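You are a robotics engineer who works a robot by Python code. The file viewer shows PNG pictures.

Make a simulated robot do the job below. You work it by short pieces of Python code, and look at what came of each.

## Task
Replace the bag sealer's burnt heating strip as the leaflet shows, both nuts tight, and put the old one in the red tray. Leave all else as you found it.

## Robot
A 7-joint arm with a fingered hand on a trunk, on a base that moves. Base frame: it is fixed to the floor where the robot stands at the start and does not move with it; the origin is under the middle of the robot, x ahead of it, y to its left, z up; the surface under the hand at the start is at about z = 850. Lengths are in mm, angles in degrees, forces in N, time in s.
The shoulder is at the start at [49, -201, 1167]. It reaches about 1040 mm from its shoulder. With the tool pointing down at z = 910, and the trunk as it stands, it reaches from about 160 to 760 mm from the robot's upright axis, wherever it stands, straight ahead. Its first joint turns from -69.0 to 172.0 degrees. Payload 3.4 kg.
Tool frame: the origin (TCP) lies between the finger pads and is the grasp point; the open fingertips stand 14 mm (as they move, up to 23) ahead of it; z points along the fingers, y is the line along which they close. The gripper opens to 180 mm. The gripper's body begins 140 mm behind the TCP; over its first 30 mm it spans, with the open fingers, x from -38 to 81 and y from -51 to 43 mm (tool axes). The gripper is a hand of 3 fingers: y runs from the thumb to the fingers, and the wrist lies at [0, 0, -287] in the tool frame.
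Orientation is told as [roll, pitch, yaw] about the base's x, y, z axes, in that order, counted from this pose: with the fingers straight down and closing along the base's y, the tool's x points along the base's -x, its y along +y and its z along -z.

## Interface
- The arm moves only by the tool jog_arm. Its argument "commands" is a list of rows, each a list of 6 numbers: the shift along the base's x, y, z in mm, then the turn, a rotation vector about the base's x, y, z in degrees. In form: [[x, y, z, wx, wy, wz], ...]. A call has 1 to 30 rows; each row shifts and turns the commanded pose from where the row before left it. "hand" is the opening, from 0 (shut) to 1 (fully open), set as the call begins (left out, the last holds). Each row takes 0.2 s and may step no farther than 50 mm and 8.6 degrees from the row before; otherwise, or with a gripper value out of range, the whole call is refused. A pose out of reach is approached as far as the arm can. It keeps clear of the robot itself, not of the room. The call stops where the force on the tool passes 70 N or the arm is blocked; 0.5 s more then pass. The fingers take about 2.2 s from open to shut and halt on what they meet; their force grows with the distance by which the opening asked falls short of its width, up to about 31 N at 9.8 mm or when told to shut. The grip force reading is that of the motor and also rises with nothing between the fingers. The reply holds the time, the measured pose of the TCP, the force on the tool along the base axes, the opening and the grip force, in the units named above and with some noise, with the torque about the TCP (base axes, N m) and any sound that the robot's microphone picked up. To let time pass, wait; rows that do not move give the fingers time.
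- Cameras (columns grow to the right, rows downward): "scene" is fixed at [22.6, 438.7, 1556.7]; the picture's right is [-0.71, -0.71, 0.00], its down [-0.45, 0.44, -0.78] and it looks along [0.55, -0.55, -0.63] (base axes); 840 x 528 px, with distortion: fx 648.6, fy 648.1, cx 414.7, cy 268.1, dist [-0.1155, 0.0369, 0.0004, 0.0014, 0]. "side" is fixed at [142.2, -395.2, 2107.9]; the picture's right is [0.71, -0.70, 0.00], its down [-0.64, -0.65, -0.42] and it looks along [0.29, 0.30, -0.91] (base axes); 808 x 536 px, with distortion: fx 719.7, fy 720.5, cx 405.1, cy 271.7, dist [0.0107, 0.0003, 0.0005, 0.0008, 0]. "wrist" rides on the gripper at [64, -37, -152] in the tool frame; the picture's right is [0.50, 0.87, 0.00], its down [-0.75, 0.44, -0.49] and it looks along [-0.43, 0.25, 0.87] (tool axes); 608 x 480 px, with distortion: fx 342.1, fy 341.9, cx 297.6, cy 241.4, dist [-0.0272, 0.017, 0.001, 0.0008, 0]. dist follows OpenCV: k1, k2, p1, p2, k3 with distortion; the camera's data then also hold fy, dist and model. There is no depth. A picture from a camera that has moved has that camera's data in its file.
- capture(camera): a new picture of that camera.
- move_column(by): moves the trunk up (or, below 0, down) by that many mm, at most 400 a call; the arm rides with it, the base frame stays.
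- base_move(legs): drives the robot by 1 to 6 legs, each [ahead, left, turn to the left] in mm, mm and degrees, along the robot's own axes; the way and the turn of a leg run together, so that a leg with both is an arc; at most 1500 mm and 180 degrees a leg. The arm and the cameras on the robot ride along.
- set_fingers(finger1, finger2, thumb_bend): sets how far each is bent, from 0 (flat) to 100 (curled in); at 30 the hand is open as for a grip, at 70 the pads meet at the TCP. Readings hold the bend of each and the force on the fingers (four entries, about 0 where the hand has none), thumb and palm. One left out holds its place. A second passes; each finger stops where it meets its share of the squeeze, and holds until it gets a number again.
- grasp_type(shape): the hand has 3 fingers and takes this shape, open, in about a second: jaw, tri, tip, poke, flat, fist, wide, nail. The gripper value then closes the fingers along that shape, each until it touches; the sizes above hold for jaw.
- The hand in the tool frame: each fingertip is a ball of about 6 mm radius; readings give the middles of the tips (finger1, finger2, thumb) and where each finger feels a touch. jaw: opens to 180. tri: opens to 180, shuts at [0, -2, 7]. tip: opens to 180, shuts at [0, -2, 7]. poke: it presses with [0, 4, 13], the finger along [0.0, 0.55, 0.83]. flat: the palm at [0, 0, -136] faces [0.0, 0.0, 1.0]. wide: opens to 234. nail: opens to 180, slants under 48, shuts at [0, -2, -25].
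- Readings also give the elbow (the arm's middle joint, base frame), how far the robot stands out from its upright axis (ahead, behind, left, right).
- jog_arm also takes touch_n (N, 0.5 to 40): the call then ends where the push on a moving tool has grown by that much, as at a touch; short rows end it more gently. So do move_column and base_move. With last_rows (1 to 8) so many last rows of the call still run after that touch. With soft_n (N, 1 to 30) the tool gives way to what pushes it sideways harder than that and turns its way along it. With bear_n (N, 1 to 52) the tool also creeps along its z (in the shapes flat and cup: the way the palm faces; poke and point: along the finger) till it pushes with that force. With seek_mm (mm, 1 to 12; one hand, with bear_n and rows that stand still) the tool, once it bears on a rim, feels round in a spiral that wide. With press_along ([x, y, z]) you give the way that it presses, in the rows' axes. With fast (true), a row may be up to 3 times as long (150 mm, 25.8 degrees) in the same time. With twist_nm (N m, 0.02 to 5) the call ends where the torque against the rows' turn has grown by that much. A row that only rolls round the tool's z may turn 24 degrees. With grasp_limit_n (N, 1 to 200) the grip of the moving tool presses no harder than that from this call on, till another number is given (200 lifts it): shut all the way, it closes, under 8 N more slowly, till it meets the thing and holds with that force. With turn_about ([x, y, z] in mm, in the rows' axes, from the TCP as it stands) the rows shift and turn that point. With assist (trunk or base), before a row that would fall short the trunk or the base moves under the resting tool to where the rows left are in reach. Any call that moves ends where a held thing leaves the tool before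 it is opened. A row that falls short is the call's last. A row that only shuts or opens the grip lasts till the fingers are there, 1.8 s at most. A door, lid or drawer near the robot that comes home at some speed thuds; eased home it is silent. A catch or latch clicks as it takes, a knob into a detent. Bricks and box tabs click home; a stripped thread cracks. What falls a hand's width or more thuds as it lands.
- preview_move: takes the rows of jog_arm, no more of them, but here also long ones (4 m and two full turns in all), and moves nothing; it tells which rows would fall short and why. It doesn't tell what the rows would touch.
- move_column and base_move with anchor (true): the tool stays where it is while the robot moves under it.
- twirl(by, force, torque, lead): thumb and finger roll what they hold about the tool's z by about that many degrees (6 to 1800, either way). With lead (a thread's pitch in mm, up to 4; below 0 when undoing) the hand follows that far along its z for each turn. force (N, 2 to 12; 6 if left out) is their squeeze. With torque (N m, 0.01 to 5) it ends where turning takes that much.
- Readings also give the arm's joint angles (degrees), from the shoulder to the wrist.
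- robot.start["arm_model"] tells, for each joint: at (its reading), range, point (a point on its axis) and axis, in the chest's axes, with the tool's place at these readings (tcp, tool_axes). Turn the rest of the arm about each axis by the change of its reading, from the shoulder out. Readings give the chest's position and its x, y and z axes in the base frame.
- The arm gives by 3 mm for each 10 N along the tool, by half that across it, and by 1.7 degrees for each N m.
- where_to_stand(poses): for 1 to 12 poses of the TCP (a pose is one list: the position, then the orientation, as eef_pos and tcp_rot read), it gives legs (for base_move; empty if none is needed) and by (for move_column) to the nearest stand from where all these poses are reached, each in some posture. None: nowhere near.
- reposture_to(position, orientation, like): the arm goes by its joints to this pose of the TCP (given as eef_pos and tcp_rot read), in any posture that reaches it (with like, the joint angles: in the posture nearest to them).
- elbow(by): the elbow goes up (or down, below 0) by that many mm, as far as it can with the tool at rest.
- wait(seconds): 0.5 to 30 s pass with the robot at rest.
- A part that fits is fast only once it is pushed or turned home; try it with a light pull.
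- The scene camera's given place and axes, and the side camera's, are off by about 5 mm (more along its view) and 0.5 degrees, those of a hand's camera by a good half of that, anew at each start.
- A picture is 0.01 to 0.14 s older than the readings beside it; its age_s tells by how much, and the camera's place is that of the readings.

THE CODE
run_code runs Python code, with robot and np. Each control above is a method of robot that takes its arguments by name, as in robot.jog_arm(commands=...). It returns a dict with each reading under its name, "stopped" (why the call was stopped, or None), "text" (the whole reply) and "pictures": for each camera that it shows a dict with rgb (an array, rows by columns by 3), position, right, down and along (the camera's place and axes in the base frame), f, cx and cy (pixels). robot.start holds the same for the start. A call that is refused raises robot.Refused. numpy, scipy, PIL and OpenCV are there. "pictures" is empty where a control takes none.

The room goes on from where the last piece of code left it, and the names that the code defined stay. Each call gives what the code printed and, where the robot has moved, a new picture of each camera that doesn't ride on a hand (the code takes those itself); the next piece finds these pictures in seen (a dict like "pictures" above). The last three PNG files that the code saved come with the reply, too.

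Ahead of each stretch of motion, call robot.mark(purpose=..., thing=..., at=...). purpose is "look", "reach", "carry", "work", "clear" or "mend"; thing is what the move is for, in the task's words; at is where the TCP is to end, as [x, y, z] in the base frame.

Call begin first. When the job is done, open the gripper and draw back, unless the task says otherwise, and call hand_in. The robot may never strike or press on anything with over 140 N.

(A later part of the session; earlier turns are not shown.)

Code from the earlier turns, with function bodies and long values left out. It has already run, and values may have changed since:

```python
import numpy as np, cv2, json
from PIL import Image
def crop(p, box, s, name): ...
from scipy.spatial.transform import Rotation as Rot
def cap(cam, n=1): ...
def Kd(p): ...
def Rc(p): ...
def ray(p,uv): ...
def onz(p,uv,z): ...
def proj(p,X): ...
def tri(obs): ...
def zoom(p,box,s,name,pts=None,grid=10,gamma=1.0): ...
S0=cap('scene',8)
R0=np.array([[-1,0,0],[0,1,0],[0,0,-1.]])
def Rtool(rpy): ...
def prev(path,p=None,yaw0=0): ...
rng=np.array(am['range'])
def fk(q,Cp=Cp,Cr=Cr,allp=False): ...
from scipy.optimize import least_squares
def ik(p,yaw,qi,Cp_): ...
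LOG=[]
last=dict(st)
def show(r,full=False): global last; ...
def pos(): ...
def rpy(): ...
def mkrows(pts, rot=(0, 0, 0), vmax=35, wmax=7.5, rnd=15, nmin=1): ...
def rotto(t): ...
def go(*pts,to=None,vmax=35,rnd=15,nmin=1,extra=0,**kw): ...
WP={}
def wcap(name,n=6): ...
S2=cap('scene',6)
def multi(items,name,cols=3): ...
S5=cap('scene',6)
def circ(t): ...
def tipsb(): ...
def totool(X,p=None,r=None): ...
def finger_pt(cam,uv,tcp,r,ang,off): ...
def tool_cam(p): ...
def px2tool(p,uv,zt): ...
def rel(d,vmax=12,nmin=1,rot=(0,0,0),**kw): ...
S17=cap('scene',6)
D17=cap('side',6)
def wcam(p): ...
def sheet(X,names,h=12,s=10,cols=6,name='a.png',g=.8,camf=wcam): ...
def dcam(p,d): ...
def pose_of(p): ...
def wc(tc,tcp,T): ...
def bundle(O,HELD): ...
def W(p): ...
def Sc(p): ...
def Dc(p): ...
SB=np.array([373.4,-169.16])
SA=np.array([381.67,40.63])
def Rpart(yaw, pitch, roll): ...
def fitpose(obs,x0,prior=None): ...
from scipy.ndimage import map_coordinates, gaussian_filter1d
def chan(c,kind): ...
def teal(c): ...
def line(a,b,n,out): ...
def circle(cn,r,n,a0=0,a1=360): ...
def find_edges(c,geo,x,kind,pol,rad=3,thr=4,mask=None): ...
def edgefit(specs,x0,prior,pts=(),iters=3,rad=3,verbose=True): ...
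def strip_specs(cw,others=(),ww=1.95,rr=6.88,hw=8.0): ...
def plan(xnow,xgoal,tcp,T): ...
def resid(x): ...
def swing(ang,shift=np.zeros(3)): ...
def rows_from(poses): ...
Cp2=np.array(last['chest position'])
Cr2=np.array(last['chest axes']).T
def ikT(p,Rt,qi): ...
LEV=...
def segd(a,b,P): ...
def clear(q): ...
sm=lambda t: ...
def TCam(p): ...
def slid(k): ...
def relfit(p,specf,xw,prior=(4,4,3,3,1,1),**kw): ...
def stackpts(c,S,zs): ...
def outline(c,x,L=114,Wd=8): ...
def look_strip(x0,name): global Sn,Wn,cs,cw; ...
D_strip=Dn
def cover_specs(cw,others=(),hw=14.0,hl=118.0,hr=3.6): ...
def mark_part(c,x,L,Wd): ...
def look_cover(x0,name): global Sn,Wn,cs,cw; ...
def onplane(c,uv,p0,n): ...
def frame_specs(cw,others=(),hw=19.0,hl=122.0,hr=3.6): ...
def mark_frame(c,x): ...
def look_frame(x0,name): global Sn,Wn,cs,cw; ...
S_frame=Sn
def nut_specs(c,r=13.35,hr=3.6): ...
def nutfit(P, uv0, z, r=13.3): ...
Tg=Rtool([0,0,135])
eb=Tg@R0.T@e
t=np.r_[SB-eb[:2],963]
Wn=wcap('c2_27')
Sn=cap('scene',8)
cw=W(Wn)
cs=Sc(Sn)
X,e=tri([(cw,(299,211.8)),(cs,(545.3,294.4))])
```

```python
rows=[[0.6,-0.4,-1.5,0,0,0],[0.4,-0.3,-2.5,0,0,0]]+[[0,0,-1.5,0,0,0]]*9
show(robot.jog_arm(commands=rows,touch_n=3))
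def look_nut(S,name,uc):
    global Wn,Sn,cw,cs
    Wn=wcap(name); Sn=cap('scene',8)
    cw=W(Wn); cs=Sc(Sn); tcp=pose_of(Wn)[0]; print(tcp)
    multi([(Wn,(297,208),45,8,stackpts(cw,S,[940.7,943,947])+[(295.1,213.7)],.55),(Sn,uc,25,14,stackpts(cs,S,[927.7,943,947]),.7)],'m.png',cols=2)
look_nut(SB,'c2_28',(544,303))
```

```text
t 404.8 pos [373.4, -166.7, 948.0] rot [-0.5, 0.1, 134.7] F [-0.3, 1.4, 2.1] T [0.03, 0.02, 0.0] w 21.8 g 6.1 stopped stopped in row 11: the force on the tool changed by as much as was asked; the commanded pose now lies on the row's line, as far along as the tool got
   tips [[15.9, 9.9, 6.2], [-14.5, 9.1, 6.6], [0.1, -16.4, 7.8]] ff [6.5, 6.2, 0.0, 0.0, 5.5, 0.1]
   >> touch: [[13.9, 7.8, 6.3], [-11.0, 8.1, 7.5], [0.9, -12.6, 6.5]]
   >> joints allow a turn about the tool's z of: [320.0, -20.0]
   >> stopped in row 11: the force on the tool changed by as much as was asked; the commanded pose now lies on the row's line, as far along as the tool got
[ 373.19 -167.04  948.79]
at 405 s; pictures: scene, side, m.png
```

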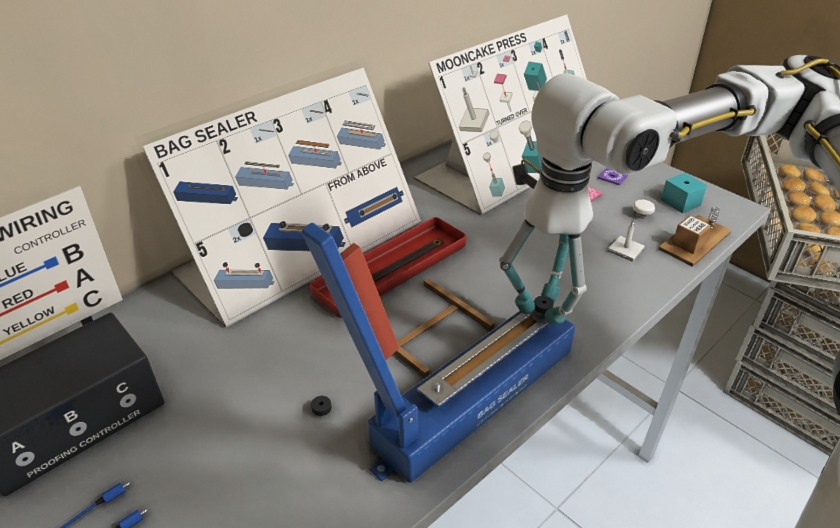

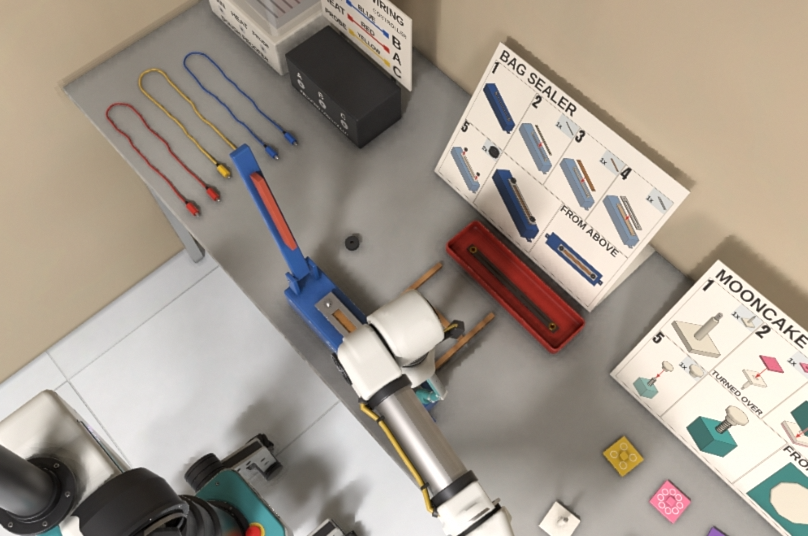

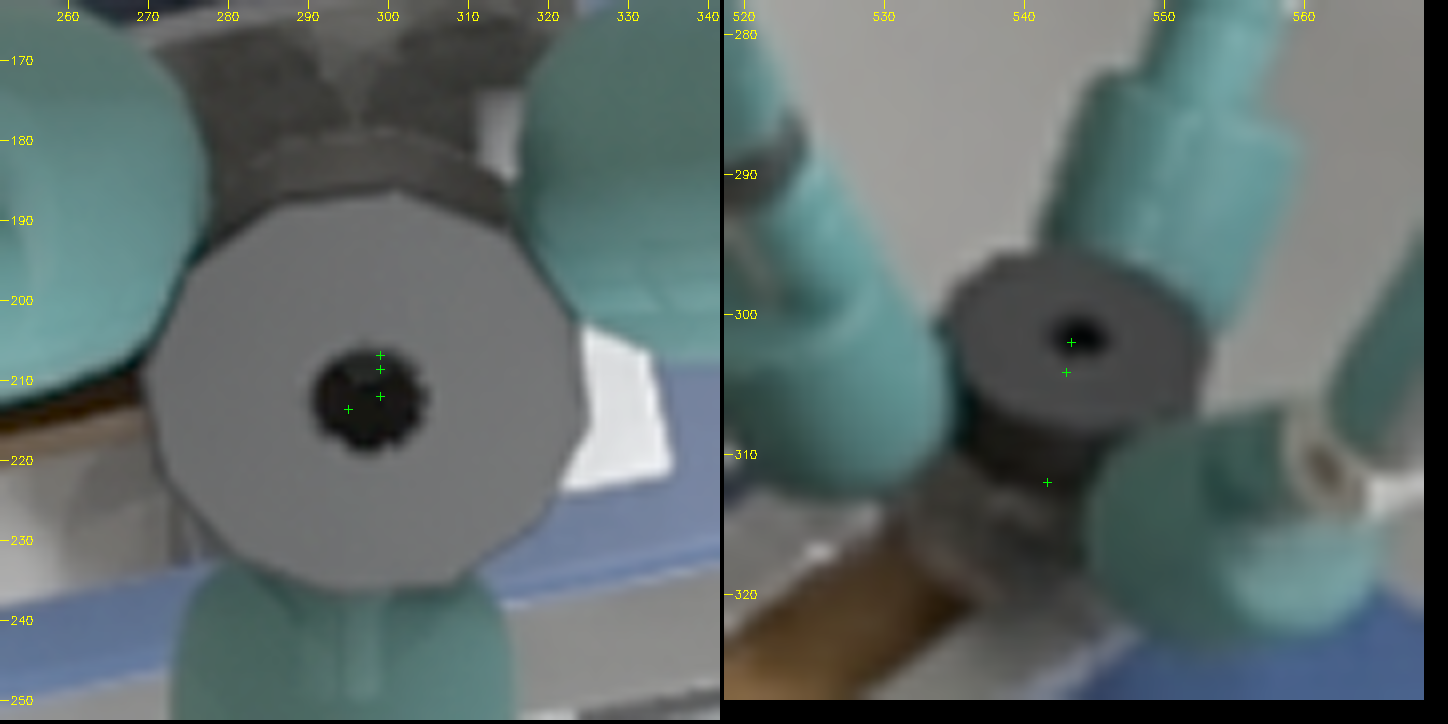

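```python
e=nutfit(Wn,(297.6,212.3),-1.7); eb=pose_of(Wn)[1]@R0.T@e; print(eb)
robot.mark(purpose='work',thing='right nut',at=[373.4,-169.2,944.5])
show(robot.jog_arm(commands=[[float(eb[0]),float(eb[1]),0,0,0,0]]))
r=show(robot.twirl(by=1080,force=7,lead=1.0,torque=0.2),True)
look_nut(SB,'c2_29',(544,303))
```

```text
[ 0.32 -1.39 -1.7 ]
t 405.3 pos [373.4, -167.2, 948.2] rot [-0.6, 0.1, 134.8] F [-1.2, 3.6, 1.3] T [0.03, 0.0, -0.01] w 21.3 g 6.5 stopped None
   tips [[16.0, 9.9, 7.2], [-14.9, 9.7, 7.1], [0.7, -15.5, 7.2]] ff [5.6, 6.3, 0.0, 0.0, 6.4, 0.0]
   >> touch: [[11.6, 6.8, 7.3], [-10.8, 7.1, 6.7], [0.9, -12.0, 6.9]]
   >> joints allow a turn about the tool's z of: [320.0, -20.0]
time_s: 467.3
eef_pos: [372.4, -168.0, 944.6]
tcp_rot: [0.3, -0.1, -45.2]
force: [0.3, 0.0, 0.8]
mean force: [-0.35, 0.25, 0.44]
ft_torque: [-0.04, -0.04, 0.02]
width: 31.4
gripper_force: 0.1
shape: tip
bend: [64.0, 63.0, 63.0]
finger forces: [0.4, 0.1, 0.0, 0.0, 0.0, 0.0]
fingertips: [[18.8, 11.6, 7.7], [-18.5, 11.2, 6.8], [0.1, -21.0, 6.6]]
joint angles: [77.6, 49.4, -58.0, 133.3, 93.6, -111.2, 36.4]
elbow: [219.1, -478.1, 1103.6]
trunk travel left (down, up): [-277.0, 265.0]
robot x, y, heading: [-93.3, 1.9, -0.0]
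stands out: [534.0, 266.0, 238.0, 561.0]
chest position: [-60.5, -5.7, 1170.6]
chest axes: [[0.9953, 0.0003, -0.0968], [0.0001, 1.0, 0.0043], [0.0968, -0.0042, 0.9953]]
fingers rolled: 1080.0
strokes: 7
[ 373.15 -168.87  944.32]
at 467 s; pictures: scene, side, m.png
```

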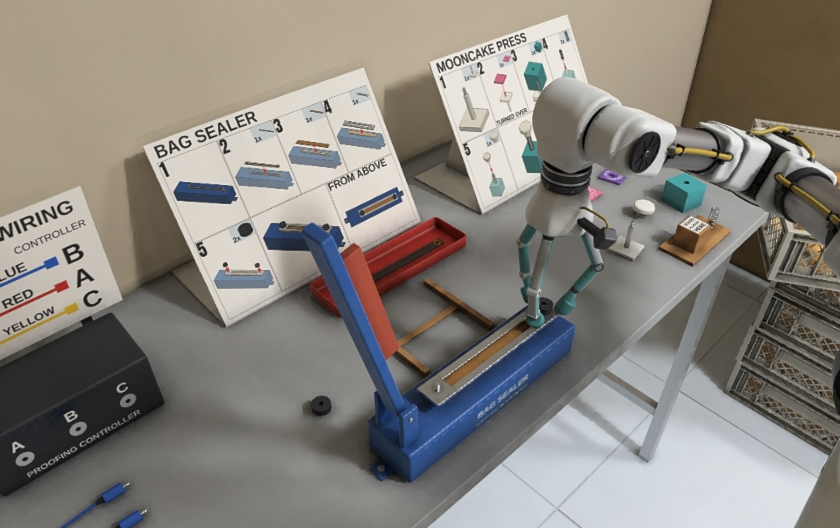

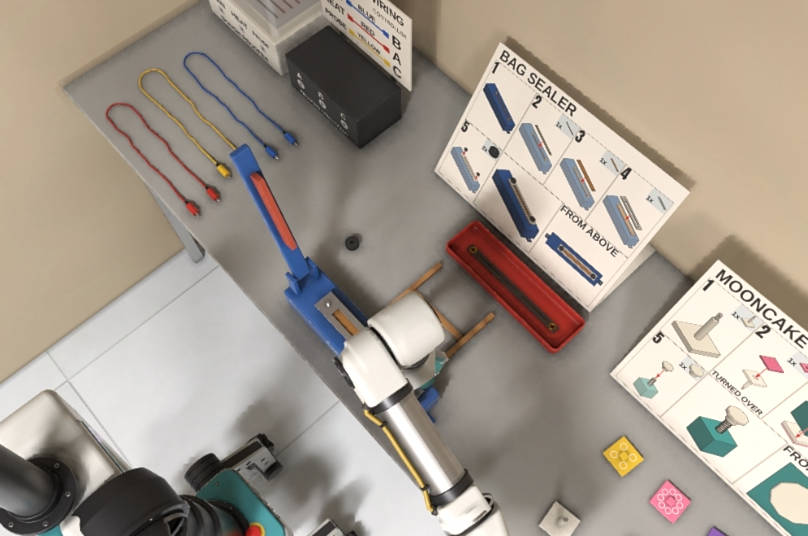

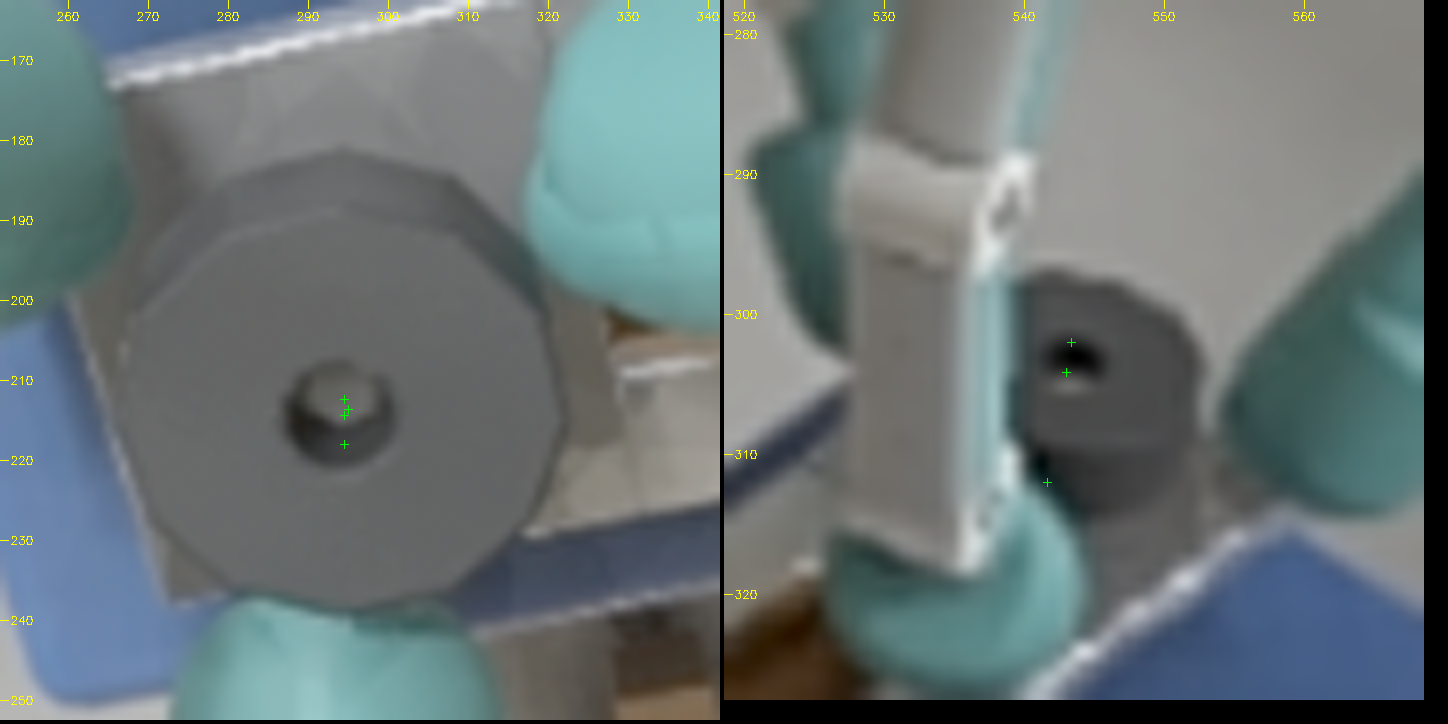

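```python
print(rng)
r=show(robot.twirl(by=720,force=7,lead=1.0,torque=0.2),True)
look_nut(SB,'c2_30',(544,303))
```

```text
[[ -66.  170.]
 [ -23.  147.]
 [-147.  147.]
 [   2.  144.]
 [-164.  164.]
 [-115.  115.]
 [-172.  172.]]
time_s: 529.9
eef_pos: [374.3, -168.4, 944.0]
tcp_rot: [0.0, -0.5, 11.4]
force: [1.2, 0.3, -0.3]
mean force: [0.69, -0.54, 0.3]
ft_torque: [0.04, -0.01, -0.04]
width: 54.3
gripper_force: 0.1
shape: tip
bend: [58.0, 58.0, 58.0]
finger forces: [0.1, 0.0, 0.1, 0.0, 0.1, 0.1]
fingertips: [[29.9, 16.6, 7.6], [-29.3, 17.6, 7.5], [-0.4, -33.4, 7.1]]
joint angles: [76.6, 49.0, -56.7, 133.0, 93.0, -112.1, -20.5]
elbow: [224.5, -473.4, 1097.2]
trunk travel left (down, up): [-276.0, 266.0]
robot x, y, heading: [-93.3, 1.9, -0.0]
stands out: [529.0, 266.0, 238.0, 559.0]
chest position: [-58.4, -4.4, 1171.2]
chest axes: [[0.9952, 0.0003, -0.0976], [0.0001, 1.0, 0.0043], [0.0976, -0.0043, 0.9952]]
fingers rolled: 531.0
strokes: 7
stopped: the twist at the wrist rose to the torque asked for
[ 375.09 -169.07  944.27]
at 530 s; pictures: scene, side, m.png
```

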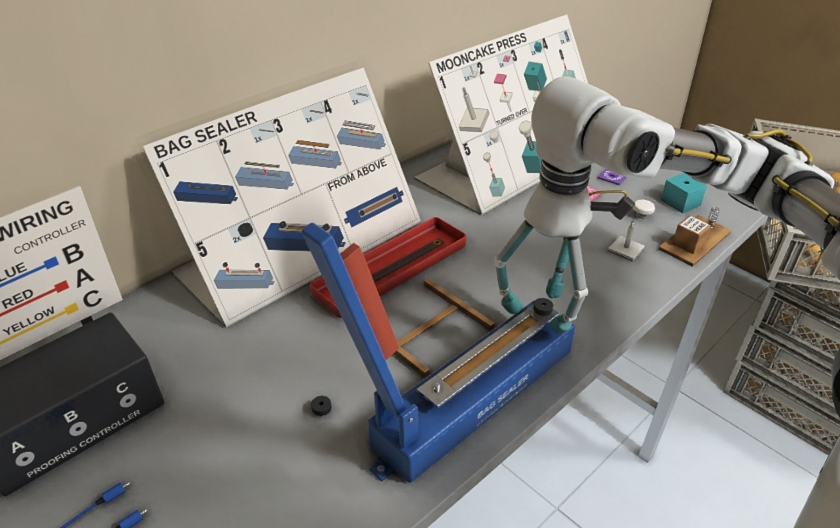

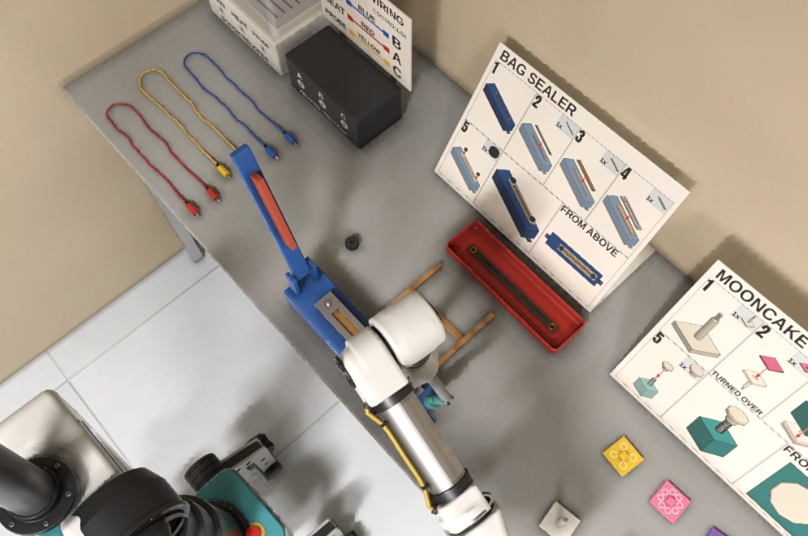

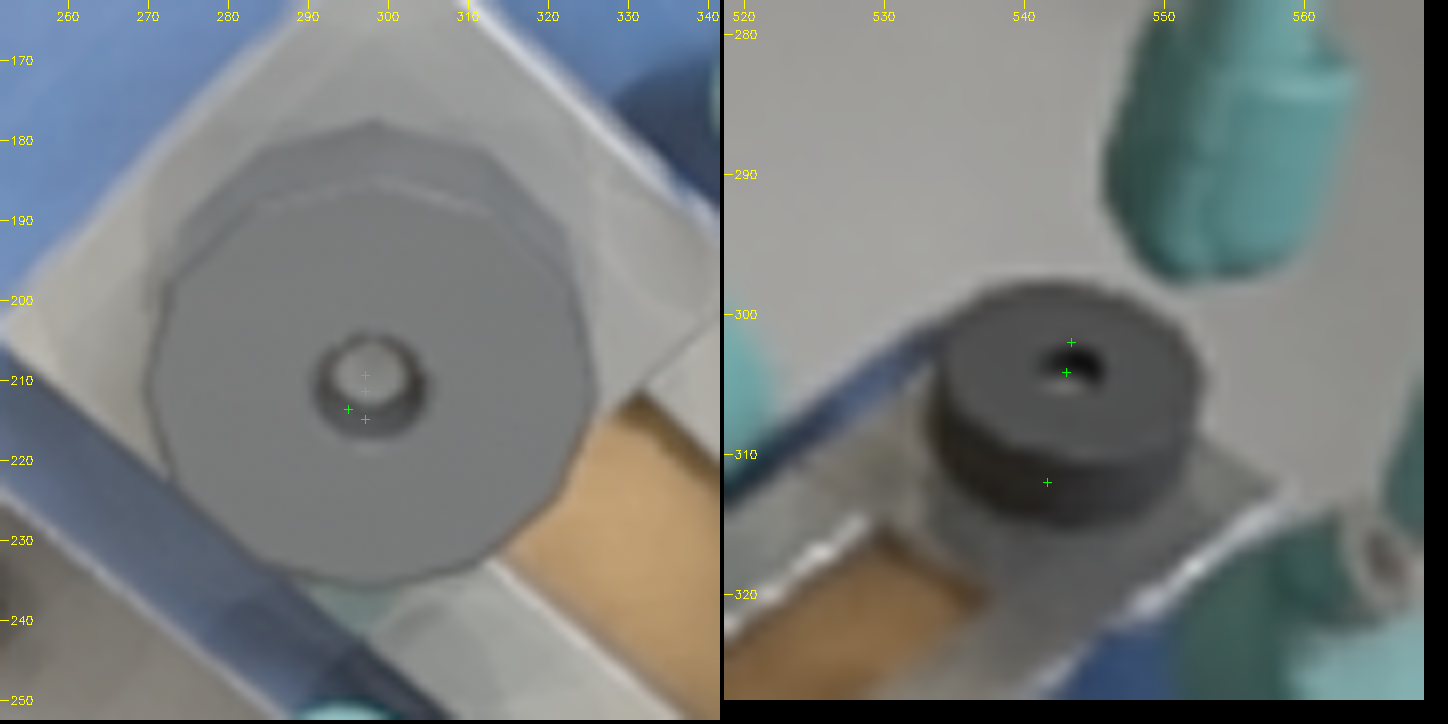

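```python
def nutphase(P,uv,z=943.,name=None):
    c=W(P); C=onz(c,uv,z); I=chan(c,'g'); m=teal(c)
    th=np.radians(np.arange(0,360,2.)); rr=np.arange(11.5,15.6,0.05); out=[]
    for t in th:
        X=C+np.c_[rr*np.cos(t),rr*np.sin(t),0*rr]; u=proj(c,X)
        if m[int(u[45,1]),int(u[45,0])]: continue
        g=np.abs(gaussian_filter1d(map_coordinates(I,[u[:,1],u[:,0]],order=1),6,order=1,mode='nearest')); j=np.argmax(g)
        if g[j]>0.08 and 3<j<len(rr)-4: out.append((t,rr[j]))
    t,r_=np.array(out).T; best=None
    for ph in range(0,30,3):
        def f(q):
            x=r_*np.cos(t)-q[0]; y=r_*np.sin(t)-q[1]; a=(np.degrees(np.arctan2(y,x))-q[3]+15)%30-15
            return np.hypot(x,y)*np.cos(np.radians(a))-q[2]
        s=least_squares(f,[0,0,13.2,ph],loss='cauchy',f_scale=.08)
        if best is None or s.cost<best.cost: best=s
    print('centre',(C[:2]+best.x[:2]).round(2),'apothem',best.x[2].round(2),'flat normal at',round(best.x[3]%30,1),'n',len(t),'res',np.median(np.abs(best.fun)).round(3))
    return best.x
nutphase(WP['c2_29'],(293.8,214.2),944)
nutphase(WP['c2_30'],(297.8,210.7))
for k in ['w4','w5','w6','w7','w13','w14']:
    P=WP[k]; S=SB if P['tcp'][1]<-50 else SA; u=proj(W(P),np.r_[S,943])[0]; print(k,P['tcp'],u)
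    try: nutphase(P,u)
    except Exception as e: print(e)
it=[]
for k in ['w5','w14','c2_30']:
    P=WP[k]; S=SB if P['tcp'][1]<-50 else SA; u=proj(W(P),np.r_[S,943])[0]; it.append((P,u.astype(int),14,14,None,.55))
it+=[(S0,(543,306),14,14,None,.7),(S2,(543,306),14,14,None,.7),(Sn,(543,306),14,14,None,.7)]
multi(it,'m.png',cols=3)
```

```text
centre [ 373.06 -169.65] apothem 13.29 flat normal at 29.5 n 139 res 0.22
centre [ 373.33 -168.9 ] apothem 13.68 flat normal at 25.7 n 177 res 0.307
w4 [ 374.7 -168.6  945.2] [297.68 214.36]
centre [ 372.96 -168.59] apothem 13.23 flat normal at 12.6 n 179 res 0.124
w5 [ 375.1 -168.6  945.1] [298.41 214.82]
centre [ 372.9  -168.61] apothem 13.23 flat normal at 11.7 n 86 res 0.067
w6 [ 374.7 -168.5  945. ] [297.84 214.38]
centre [ 372.8  -168.71] apothem 13.2 flat normal at 12.3 n 87 res 0.073
w7 [ 372.4 -168.5  944.7] [295.46 212.  ]
centre [ 372.9  -168.32] apothem 13.29 flat normal at 16.3 n 149 res 0.088
w13 [380.4  39.3 970.2] [291.6  193.91]
centre [382.07  40.36] apothem 13.6 flat normal at 12.7 n 180 res 0.079
w14 [382.9  40.7 944.1] [297.05 215.13]
centre [382.45  40.43] apothem 13.39 flat normal at 12.7 n 166 res 0.141
at 530 s; pictures: m.png
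```

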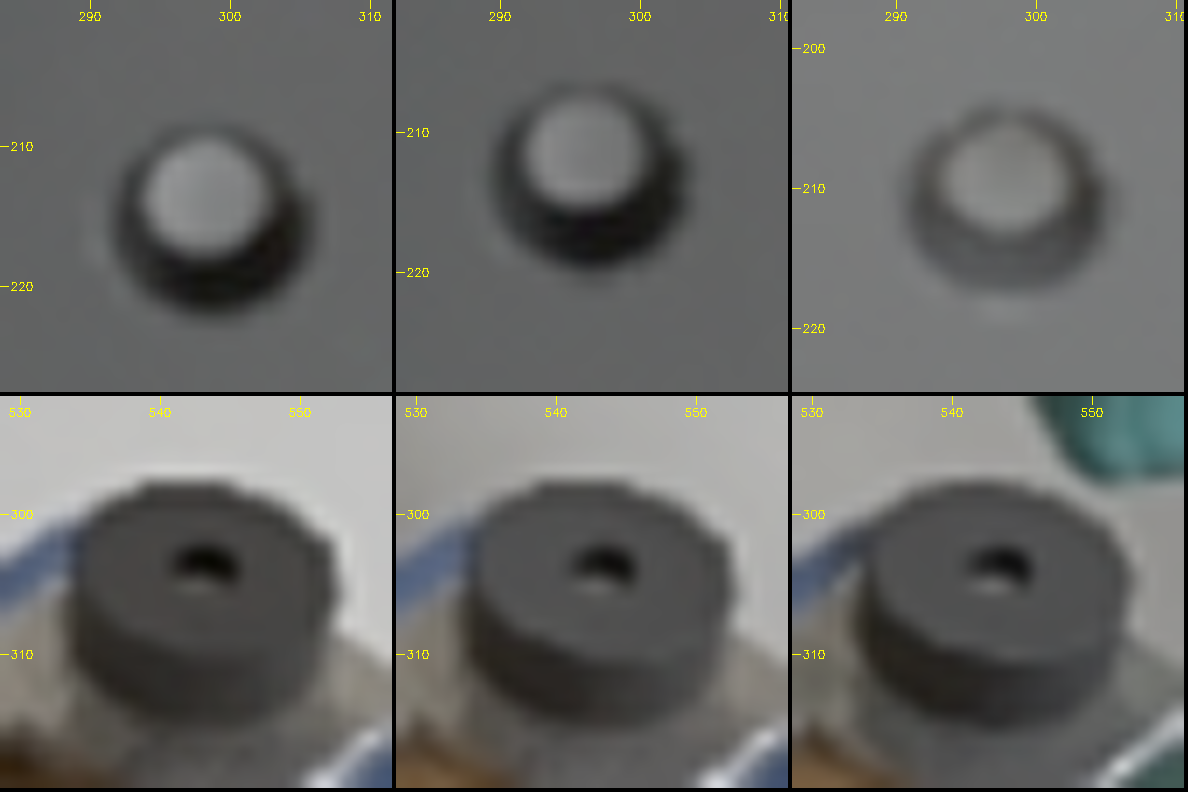

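```python
e=nutfit(Wn,(297.8,210.7),-1.3); eb=pose_of(Wn)[1]@R0.T@e; print(eb)
show(robot.jog_arm(commands=[[float(eb[0]),float(eb[1]),0.3,0,0,0],[0]*6],hand=0,grasp_limit_n=18))
show(robot.wait(seconds=0.8))
P0=wcap('c2_31'); nutphase(P0,proj(W(P0),np.r_[SB,943])[0])
r=show(robot.jog_arm(commands=[[0,0,0,0,0,-1.5]]*24,twist_nm=0.3))
P1=wcap('c2_32'); nutphase(P1,proj(W(P1),np.r_[SB,943])[0])
multi([(P0,(297,208),45,8,None,.55),(P1,(297,208),45,8,None,.55)],'m.png',cols=2)
```

```text
[-2.17 -0.11 -1.32]
t 530.9 pos [372.9, -168.1, 944.2] rot [0.0, -0.5, 11.4] F [-1.4, 0.7, -0.1] T [0.02, 0.02, 0.0] w 29.5 g 0.0 stopped None
   tips [[17.6, 10.3, 7.4], [-20.2, 11.2, 7.4], [0.0, -21.0, 6.5]] ff [0.9, 0.1, 0.0, 0.0, 0.1, 0.0]
   >> touch: [[15.5, 13.2, 14.9], -, -]
   >> joints allow a turn about the tool's z of: [190.0, -150.0]
t 531.8 pos [372.8, -168.3, 943.9] rot [0.0, -0.5, 11.4] F [-0.1, -0.4, -0.7] T [0.03, 0.02, -0.02] w 23.1 g 13.3 stopped None
   tips [[14.9, 8.6, 7.2], [-15.0, 8.7, 7.1], [-0.1, -15.2, 5.7]] ff [10.1, 10.4, 0.1, 0.1, 10.4, 0.1]
   >> mean force: [-0.16, -0.33, 0.75]
   >> touch: [[10.6, 7.0, 7.1], [-11.8, 7.6, 7.1], [0.5, -13.5, 6.5]]
centre [ 373.52 -168.88] apothem 13.11 flat normal at 20.9 n 76 res 0.276
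t 536.1 pos [371.2, -171.0, 943.8] rot [-0.3, -0.4, -6.3] F [-2.1, 0.1, 0.9] T [0.06, 0.06, 0.32] w 23.0 g 18.3 stopped stopped in row 13: the torque grew by the amount asked; the commanded pose is now the measured one
   tips [[14.5, 6.9, 5.6], [-13.9, 10.8, 7.1], [-0.4, -13.2, 5.3]] ff [19.3, 19.3, 0.1, 0.0, 14.0, 0.0]
   >> touch: [[11.7, 5.8, 5.8], [-12.1, 8.9, 6.8], [0.1, -11.6, 4.7]]
   >> joints allow a turn about the tool's z of: [170.0, -170.0]
   >> stopped in row 13: the torque grew by the amount asked; the commanded pose is now the measured one
centre [ 372.96 -169.62] apothem 13.68 flat normal at 24.0 n 69 res 0.128
at 536 s; pictures: scene, side, m.png
```

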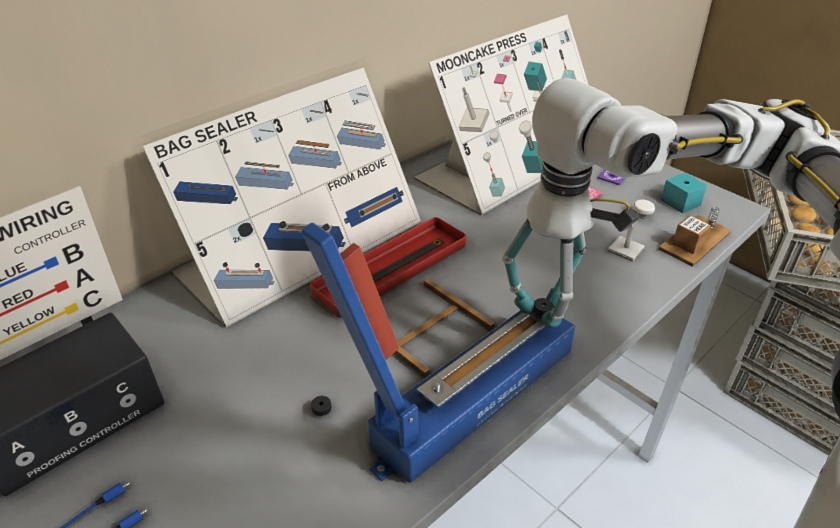

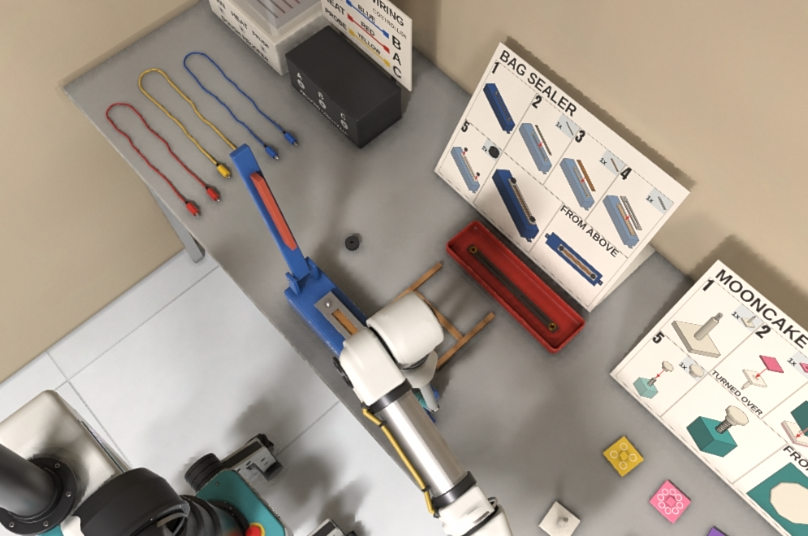

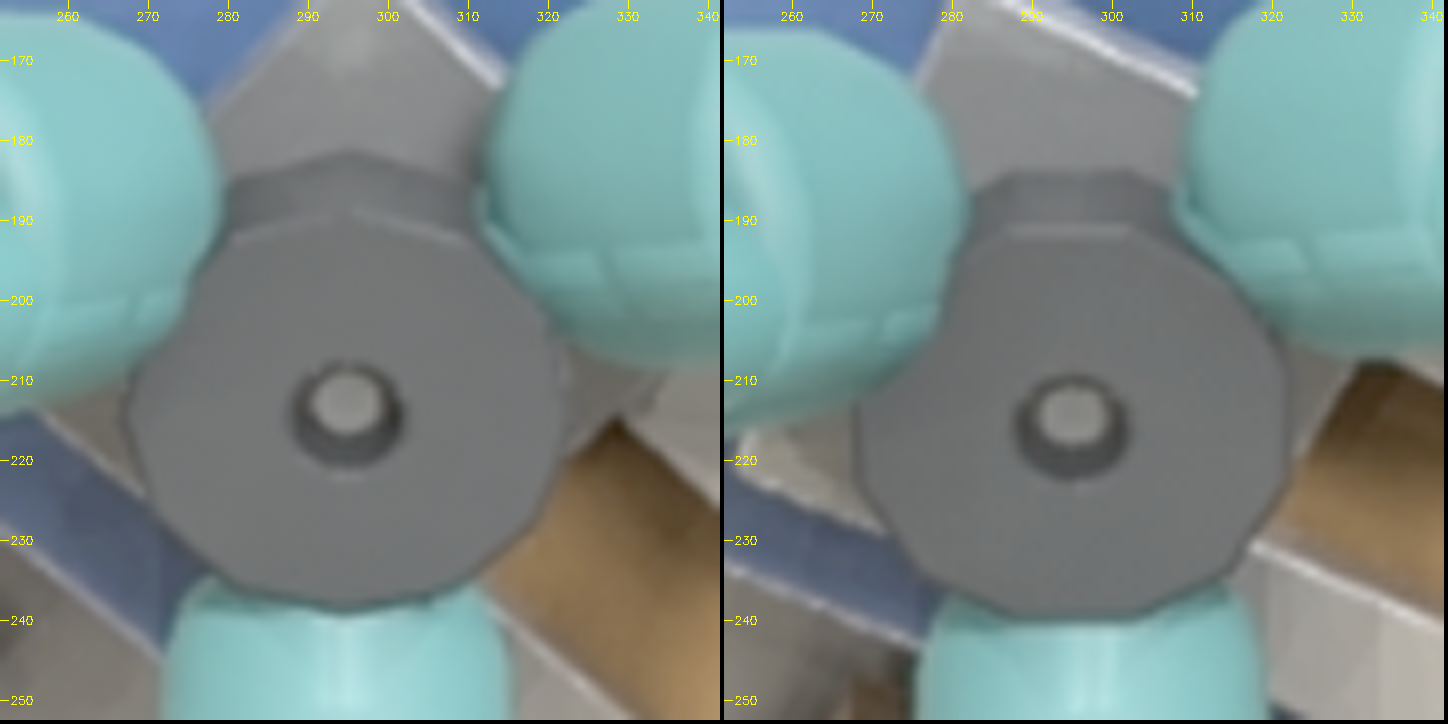

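```python
print(LEV)
q=np.array(last['joint angles']); print(q,last['elbow'],last['chest position'])
qA=np.array(LOG[21]['joint angles']); print(LOG[21]['elbow'],clear(qA)); print(np.round(fk(qA,Cp2,Cr2,True)[2]))
print(robot.start['arm_model'])
print(tri([(Sc(S_frame),(321.3,402.3)),(Dc(D_strip),(352.3,241.7))]))
for nm in ['S16','S17','D17']: Image.fromarray(globals()[nm]['rgb']).save(nm+'.png')
```

```text
[[ 370.    105.    954.  ]
 [ 370.    119.    954.  ]
 [ 370.    107.72  964.14]
 [ 370.    121.72  964.14]
 [ 370.    110.43  974.28]
 [ 370.    124.43  974.28]
 [ 370.    113.15  984.41]
 [ 370.    127.15  984.41]
 [ 370.    115.87  994.55]
 [ 370.    129.87  994.55]
 [ 370.    118.58 1004.69]
 [ 370.    132.58 1004.69]
 [ 370.    121.3  1014.83]
 [ 370.    135.3  1014.83]
 [ 370.    124.02 1024.97]
 [ 370.    138.02 1024.97]
 [ 370.    126.74 1035.1 ]
 [ 370.    140.74 1035.1 ]
 [ 370.    129.45 1045.24]
 [ 370.    143.45 1045.24]
 [ 370.    132.17 1055.38]
 [ 370.    146.17 1055.38]
 [ 370.    134.89 1065.52]
 [ 370.    148.89 1065.52]
 [ 370.    137.6  1075.66]
 [ 370.    151.6  1075.66]
 [ 370.    140.32 1085.79]
 [ 370.    154.32 1085.79]
 [ 370.    143.04 1095.93]
 [ 370.    157.04 1095.93]
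 [ 370.    145.75 1106.07]
 [ 370.    159.75 1106.07]
 [ 370.    148.47 1116.21]
 [ 370.    162.47 1116.21]
 [ 370.    151.19 1126.34]
 [ 370.    165.19 1126.34]
 [ 370.    153.91 1136.48]
 [ 370.    167.91 1136.48]
 [ 370.    156.62 1146.62]
 [ 370.    170.62 1146.62]
 [ 370.    159.34 1156.76]
 [ 370.    173.34 1156.76]
 [ 370.    162.06 1166.9 ]
 [ 370.    176.06 1166.9 ]
 [ 370.    164.77 1177.03]
 [ 370.    178.77 1177.03]
 [ 370.    167.49 1187.17]
 [ 370.    181.49 1187.17]
 [ 370.    170.21 1197.31]
 [ 370.    184.21 1197.31]
 [ 370.    172.92 1207.45]
 [ 370.    186.92 1207.45]
 [ 370.    175.64 1217.59]
 [ 370.    189.64 1217.59]
 [ 370.    178.36 1227.72]
 [ 370.    192.36 1227.72]
 [ 370.    181.08 1237.86]
 [ 370.    195.08 1237.86]
 [ 370.    183.79 1248.  ]
 [ 370.    197.79 1248.  ]
 [ 386.    105.    954.  ]
 [ 386.    119.    954.  ]
 [ 386.    107.72  964.14]
 [ 386.    121.72  964.14]
 [ 386.    110.43  974.28]
 [ 386.    124.43  974.28]
 [ 386.    113.15  984.41]
 [ 386.    127.15  984.41]
 [ 386.    115.87  994.55]
 [ 386.    129.87  994.55]
 [ 386.    118.58 1004.69]
 [ 386.    132.58 1004.69]
 [ 386.    121.3  1014.83]
 [ 386.    135.3  1014.83]
 [ 386.    124.02 1024.97]
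 [ 386.    138.02 1024.97]
 [ 386.    126.74 1035.1 ]
 [ 386.    140.74 1035.1 ]
 [ 386.    129.45 1045.24]
 [ 386.    143.45 1045.24]
 [ 386.    132.17 1055.38]
 [ 386.    146.17 1055.38]
 [ 386.    134.89 1065.52]
 [ 386.    148.89 1065.52]
 [ 386.    137.6  1075.66]
 [ 386.    151.6  1075.66]
 [ 386.    140.32 1085.79]
 [ 386.    154.32 1085.79]
 [ 386.    143.04 1095.93]
 [ 386.    157.04 1095.93]
 [ 386.    145.75 1106.07]
 [ 386.    159.75 1106.07]
 [ 386.    148.47 1116.21]
 [ 386.    162.47 1116.21]
 [ 386.    151.19 1126.34]
 [ 386.    165.19 1126.34]
 [ 386.    153.91 1136.48]
 [ 386.    167.91 1136.48]
 [ 386.    156.62 1146.62]
 [ 386.    170.62 1146.62]
 [ 386.    159.34 1156.76]
 [ 386.    173.34 1156.76]
 [ 386.    162.06 1166.9 ]
 [ 386.    176.06 1166.9 ]
 [ 386.    164.77 1177.03]
 [ 386.    178.77 1177.03]
 [ 386.    167.49 1187.17]
 [ 386.    181.49 1187.17]
 [ 386.    170.21 1197.31]
 [ 386.    184.21 1197.31]
 [ 386.    172.92 1207.45]
 [ 386.    186.92 1207.45]
 [ 386.    175.64 1217.59]
 [ 386.    189.64 1217.59]
 [ 386.    178.36 1227.72]
 [ 386.    192.36 1227.72]
 [ 386.    181.08 1237.86]
 [ 386.    195.08 1237.86]
 [ 386.    183.79 1248.  ]
 [ 386.    197.79 1248.  ]
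 [ 402.    105.    954.  ]
 [ 402.    119.    954.  ]
 [ 402.    107.72  964.14]
 [ 402.    121.72  964.14]
 [ 402.    110.43  974.28]
 [ 402.    124.43  974.28]
 [ 402.    113.15  984.41]
 [ 402.    127.15  984.41]
 [ 402.    115.87  994.55]
 [ 402.    129.87  994.55]
 [ 402.    118.58 1004.69]
 [ 402.    132.58 1004.69]
 [ 402.    121.3  1014.83]
 [ 402.    135.3  1014.83]
 [ 402.    124.02 1024.97]
 [ 402.    138.02 1024.97]
 [ 402.    126.74 1035.1 ]
 [ 402.    140.74 1035.1 ]
 [ 402.    129.45 1045.24]
 [ 402.    143.45 1045.24]
 [ 402.    132.17 1055.38]
 [ 402.    146.17 1055.38]
 [ 402.    134.89 1065.52]
 [ 402.    148.89 1065.52]
 [ 402.    137.6  1075.66]
 [ 402.    151.6  1075.66]
 [ 402.    140.32 1085.79]
 [ 402.    154.32 1085.79]
 [ 402.    143.04 1095.93]
 [ 402.    157.04 1095.93]
 [ 402.    145.75 1106.07]
 [ 402.    159.75 1106.07]
 [ 402.    148.47 1116.21]
 [ 402.    162.47 1116.21]
 [ 402.    151.19 1126.34]
 [ 402.    165.19 1126.34]
 [ 402.    153.91 1136.48]
 [ 402.    167.91 1136.48]
 [ 402.    156.62 1146.62]
 [ 402.    170.62 1146.62]
 [ 402.    159.34 1156.76]
 [ 402.    173.34 1156.76]
 [ 402.    162.06 1166.9 ]
 [ 402.    176.06 1166.9 ]
 [ 402.    164.77 1177.03]
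 [ 402.    178.77 1177.03]
 [ 402.    167.49 1187.17]
 [ 402.    181.49 1187.17]
 [ 402.    170.21 1197.31]
 [ 402.    184.21 1197.31]
 [ 402.    172.92 1207.45]
 [ 402.    186.92 1207.45]
 [ 402.    175.64 1217.59]
 [ 402.    189.64 1217.59]
 [ 402.    178.36 1227.72]
 [ 402.    192.36 1227.72]
 [ 402.    181.08 1237.86]
 [ 402.    195.08 1237.86]
 [ 402.    183.79 1248.  ]
 [ 402.    197.79 1248.  ]
 [ 378.    106.   1052.  ]
 [ 378.    108.9  1062.53]
 [ 378.    111.79 1073.07]
 [ 378.    114.69 1083.6 ]
 [ 378.    117.59 1094.13]
 [ 378.    120.48 1104.67]
 [ 378.    123.38 1115.2 ]
 [ 378.    126.28 1125.73]
 [ 378.    129.17 1136.27]
 [ 378.    132.07 1146.8 ]
 [ 378.    134.97 1157.33]
 [ 378.    137.86 1167.87]
 [ 378.    140.76 1178.4 ]
 [ 378.    143.66 1188.93]
 [ 378.    146.55 1199.47]
 [ 378.    149.45 1210.  ]
 [ 394.    106.   1052.  ]
 [ 394.    108.9  1062.53]
 [ 394.    111.79 1073.07]
 [ 394.    114.69 1083.6 ]
 [ 394.    117.59 1094.13]
 [ 394.    120.48 1104.67]
 [ 394.    123.38 1115.2 ]
 [ 394.    126.28 1125.73]
 [ 394.    129.17 1136.27]
 [ 394.    132.07 1146.8 ]
 [ 394.    134.97 1157.33]
 [ 394.    137.86 1167.87]
 [ 394.    140.76 1178.4 ]
 [ 394.    143.66 1188.93]
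 [ 394.    146.55 1199.47]
 [ 394.    149.45 1210.  ]]
[  87.7   52.3  -69.4  133.4   95.9 -104.2   -2.9] [217.4, -487.0, 1142.5] [-59.6, -5.0, 1168.1]
[341.6, -195.7, 1144.4] (47, 110)
[[ -42. -127. 1168.]
 [ -42. -202. 1168.]
 [  73. -209. 1161.]
 [ 344. -196. 1145.]
 [ 398.  -91. 1147.]
 [ 512.  132. 1154.]
 [ 512.  132. 1099.]]
{'at': [94.79, 10.3, -64.6, 94.68, 91.25, -115.3, -5.54], 'range': [[-66.0, 170.0], [-23.0, 147.0], [-147.0, 147.0], [2.0, 144.0], [-164.0, 164.0], [-115.0, 115.0], [-172.0, 172.0]], 'point': [[15.3, -123.7, 0.5], [15.3, -198.6, 0.7], [128.4, -219.2, 10.7], [396.4, -238.8, 48.1], [433.0, -139.8, 101.0], [509.1, 71.5, 211.9], [514.8, 71.3, 157.2]], 'axis': [[-0.0002, -1.0, 0.002], [0.0875, -0.0021, -0.9962], [0.9801, -0.1788, 0.0865], [-0.1555, -0.4202, 0.894], [0.0432, 0.9013, 0.4311], [0.99, -0.0965, 0.1025], [0.1027, -0.0032, -0.9947]], 'slides': [False, False, False, False, False, False, False], 'tcp': [538.6, 70.6, -73.8], 'tool_axes': [[-0.9947, 0.0, -0.1027], [0.0003, 1.0, -0.0032], [0.1027, -0.0032, -0.9947]]}
(array([514.79, 127.71, 863.43]), [0.45, 0.45])
at 536 s; pictures: S16.png, S17.png, D17.png
```

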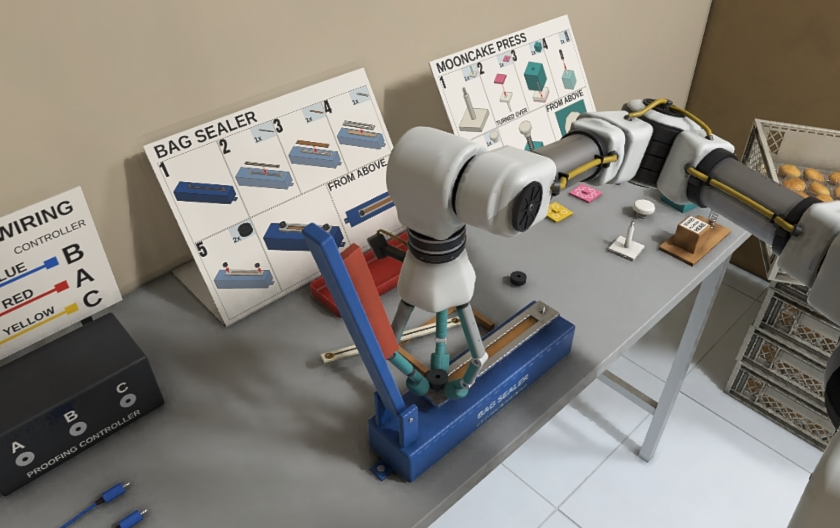

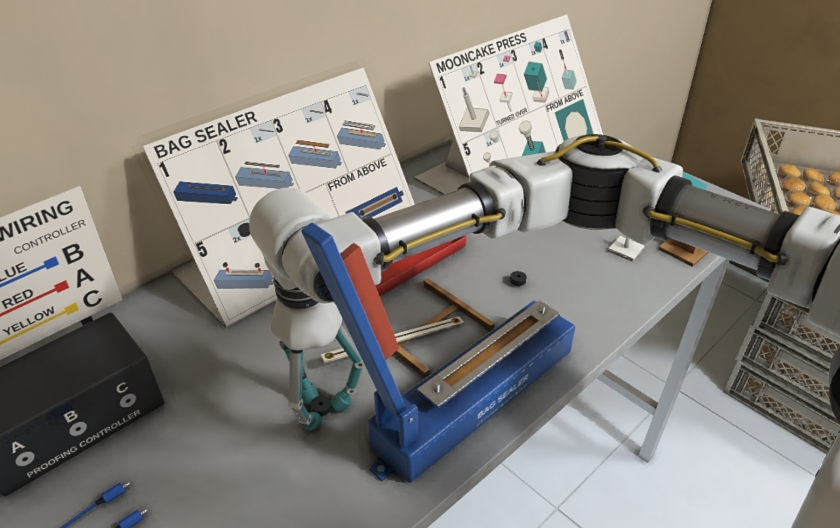

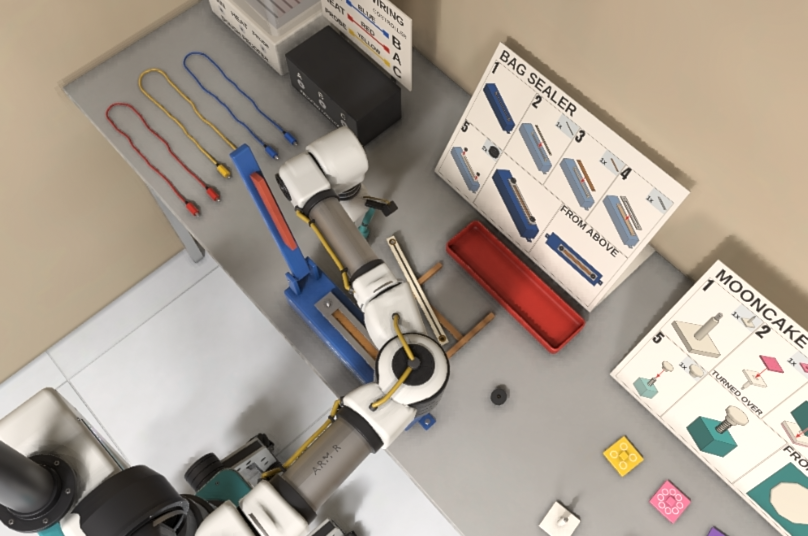

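```python
cd17=Dc(D17)
for uv in [(275.5,172),(278,185),(285,197)]: print(uv,onz(cd17,uv,1154))
print(onz(cd17,(250,150),1245),onz(cd17,(262,176),1205))
p=pos()
wps=[p,p+[0,0,34],[470,-70,975],[540,60,945],[528,122,905],[514.5,128.3,886]]
rows=mkrows(wps,rotto([0,0,140]),vmax=35,rnd=30)
print(len(rows))
q=np.array(last['joint angles']); P=p.copy(); T=Rtool(rpy())
for r in rows:
    P=P+r[:3]; T=Rot.from_rotvec(r[3:],degrees=True).as_matrix()@T
    q,e=ikT(P,T,q); print(P.round(0),round(float(Rot.from_matrix(T@R0.T).as_euler('xyz',degrees=True)[2])),clear(q),q.round(0))
```

```text
(275.5, 172) [ 426.44  177.66 1154.  ]
(278, 185) [ 413.91  157.1  1154.  ]
(285, 197) [ 407.61  133.4  1154.  ]
[ 397.55  176.24 1245.  ] [ 392.81  155.55 1205.  ]
22
[ 371. -171.  952.] -3 (313, 279) [  88.   53.  -69.  133.   97. -105.   -7.]
[ 372. -170.  968.] 2 (317, 281) [  90.   52.  -67.  132.   99. -106.  -12.]
[ 383. -159.  977.] 9 (306, 272) [  91.   50.  -67.  130.   99. -107.  -19.]
[ 397. -144.  977.] 17 (290, 258) [  91.   47.  -68.  127.   98. -107.  -26.]
[ 412. -130.  977.] 24 (274, 244) [  91.   44.  -68.  124.   97. -107.  -33.]
[ 426. -115.  976.] 31 (258, 232) [  91.   41.  -69.  121.   96. -108.  -41.]
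[ 440. -101.  976.] 38 (243, 221) [  91.   38.  -69.  117.   95. -108.  -49.]
[454. -86. 975.] 45 (228, 210) [  91.   35.  -70.  114.   93. -108.  -57.]
[467. -71. 974.] 53 (212, 200) [  91.   32.  -70.  111.   92. -107.  -64.]
[478. -54. 971.] 60 (196, 189) [  91.   29.  -71.  107.   91. -107.  -72.]
[488. -37. 967.] 67 (179, 178) [  91.   27.  -72.  104.   90. -107.  -80.]
[497. -19. 963.] 74 (163, 169) [  92.   24.  -73.  101.   89. -106.  -87.]
[507.  -1. 959.] 81 (148, 162) [  92.   21.  -74.   98.   88. -105.  -95.]
[516.  16. 955.] 88 (134, 157) [  92.   18.  -74.   94.   87. -105. -103.]
[526.  34. 951.] 96 (122, 154) [  92.   15.  -75.   91.   87. -104. -111.]
[533.  52. 946.] 103 (111, 152) [  92.   12.  -76.   87.   86. -103. -119.]
[536.  70. 938.] 110 (100, 148) [  92.   10.  -77.   84.   85. -102. -126.]
[535.  87. 927.] 117 (88, 140) [  92.    8.  -78.   83.   85. -101. -133.]
[531. 104. 917.] 124 (77, 132) [  91.    6.  -79.   81.   84. -100. -140.]
[527. 120. 905.] 131 (68, 125) [  91.    4.  -80.   80.   83.  -99. -146.]
[519. 126. 892.] 137 (57, 117) [  90.    4.  -81.   81.   83.  -98. -150.]
[515. 128. 886.] 140 (52, 112) [  89.    4.  -81.   82.   83.  -98. -152.]
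at 536 s; pictures: none, as the robot has not moved
```

```python
robot.mark(purpose='reach',thing='left nut',at=[514.5,128.3,865.5])
show(robot.jog_arm(commands=[[0]*6],hand=0.22))
p=pos()
go(p+[0,0,34],[470,-70,975],[540,60,945],[530,122,908],[518,128,888],to=[0,0,140],vmax=35,rnd=30,extra=1,grasp_limit_n=6)
print(last['joint angles'],last['elbow'],clear(np.array(last['joint angles'])))
Wn=wcap('c2_33'); Sn=cap('scene',8); Dn=cap('side',8)
Image.fromarray(Wn['rgb']).save('w.png')
multi([(D17,(285,185),60,6,None,.8),(Dn,(285,185),60,6,None,.8)],'d.png',cols=2)
u=proj(W(Wn),np.array([514.5,128.3,864]))[0]
zoom(Wn,(u[0]-35,u[1]-35,u[0]+35,u[1]+35),10,'m.png',gamma=.55,pts=[tuple(u)])
```

```text
t 537.5 pos [372.0, -170.3, 943.4] rot [-0.4, -0.4, -6.9] F [0.1, -0.8, 0.1] T [-0.01, 0.02, -0.02] w 41.0 g 0.0 stopped None
   tips [[24.2, 13.8, 7.5], [-23.1, 12.8, 7.3], [0.0, -25.1, 7.3]] ff [0.1, 0.0, 0.0, 0.0, 0.0, 0.0]
   >> mean force: [-0.81, -0.08, 0.21]
   >> joints allow a turn about the tool's z of: [170.0, -170.0]
t 542.4 pos [519.2, 129.3, 888.6] rot [0.2, -0.3, 140.1] F [0.5, 0.2, -0.8] T [-0.02, 0.01, 0.03] w 41.6 g 0.1 stopped None
   tips [[23.5, 13.3, 7.0], [-23.1, 12.8, 7.3], [-0.2, -26.2, 7.5]] ff [0.1, 0.0, 0.1, 0.0, 0.0, 0.0]
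   >> joints allow a turn about the tool's z of: [330.0, -10.0]
[93.3, 3.8, -85.5, 81.6, 87.3, -94.1, -152.5] [345.3, -196.2, 1155.8] (54, 114)
at 542 s; pictures: scene, side, w.png, d.png, m.png
```

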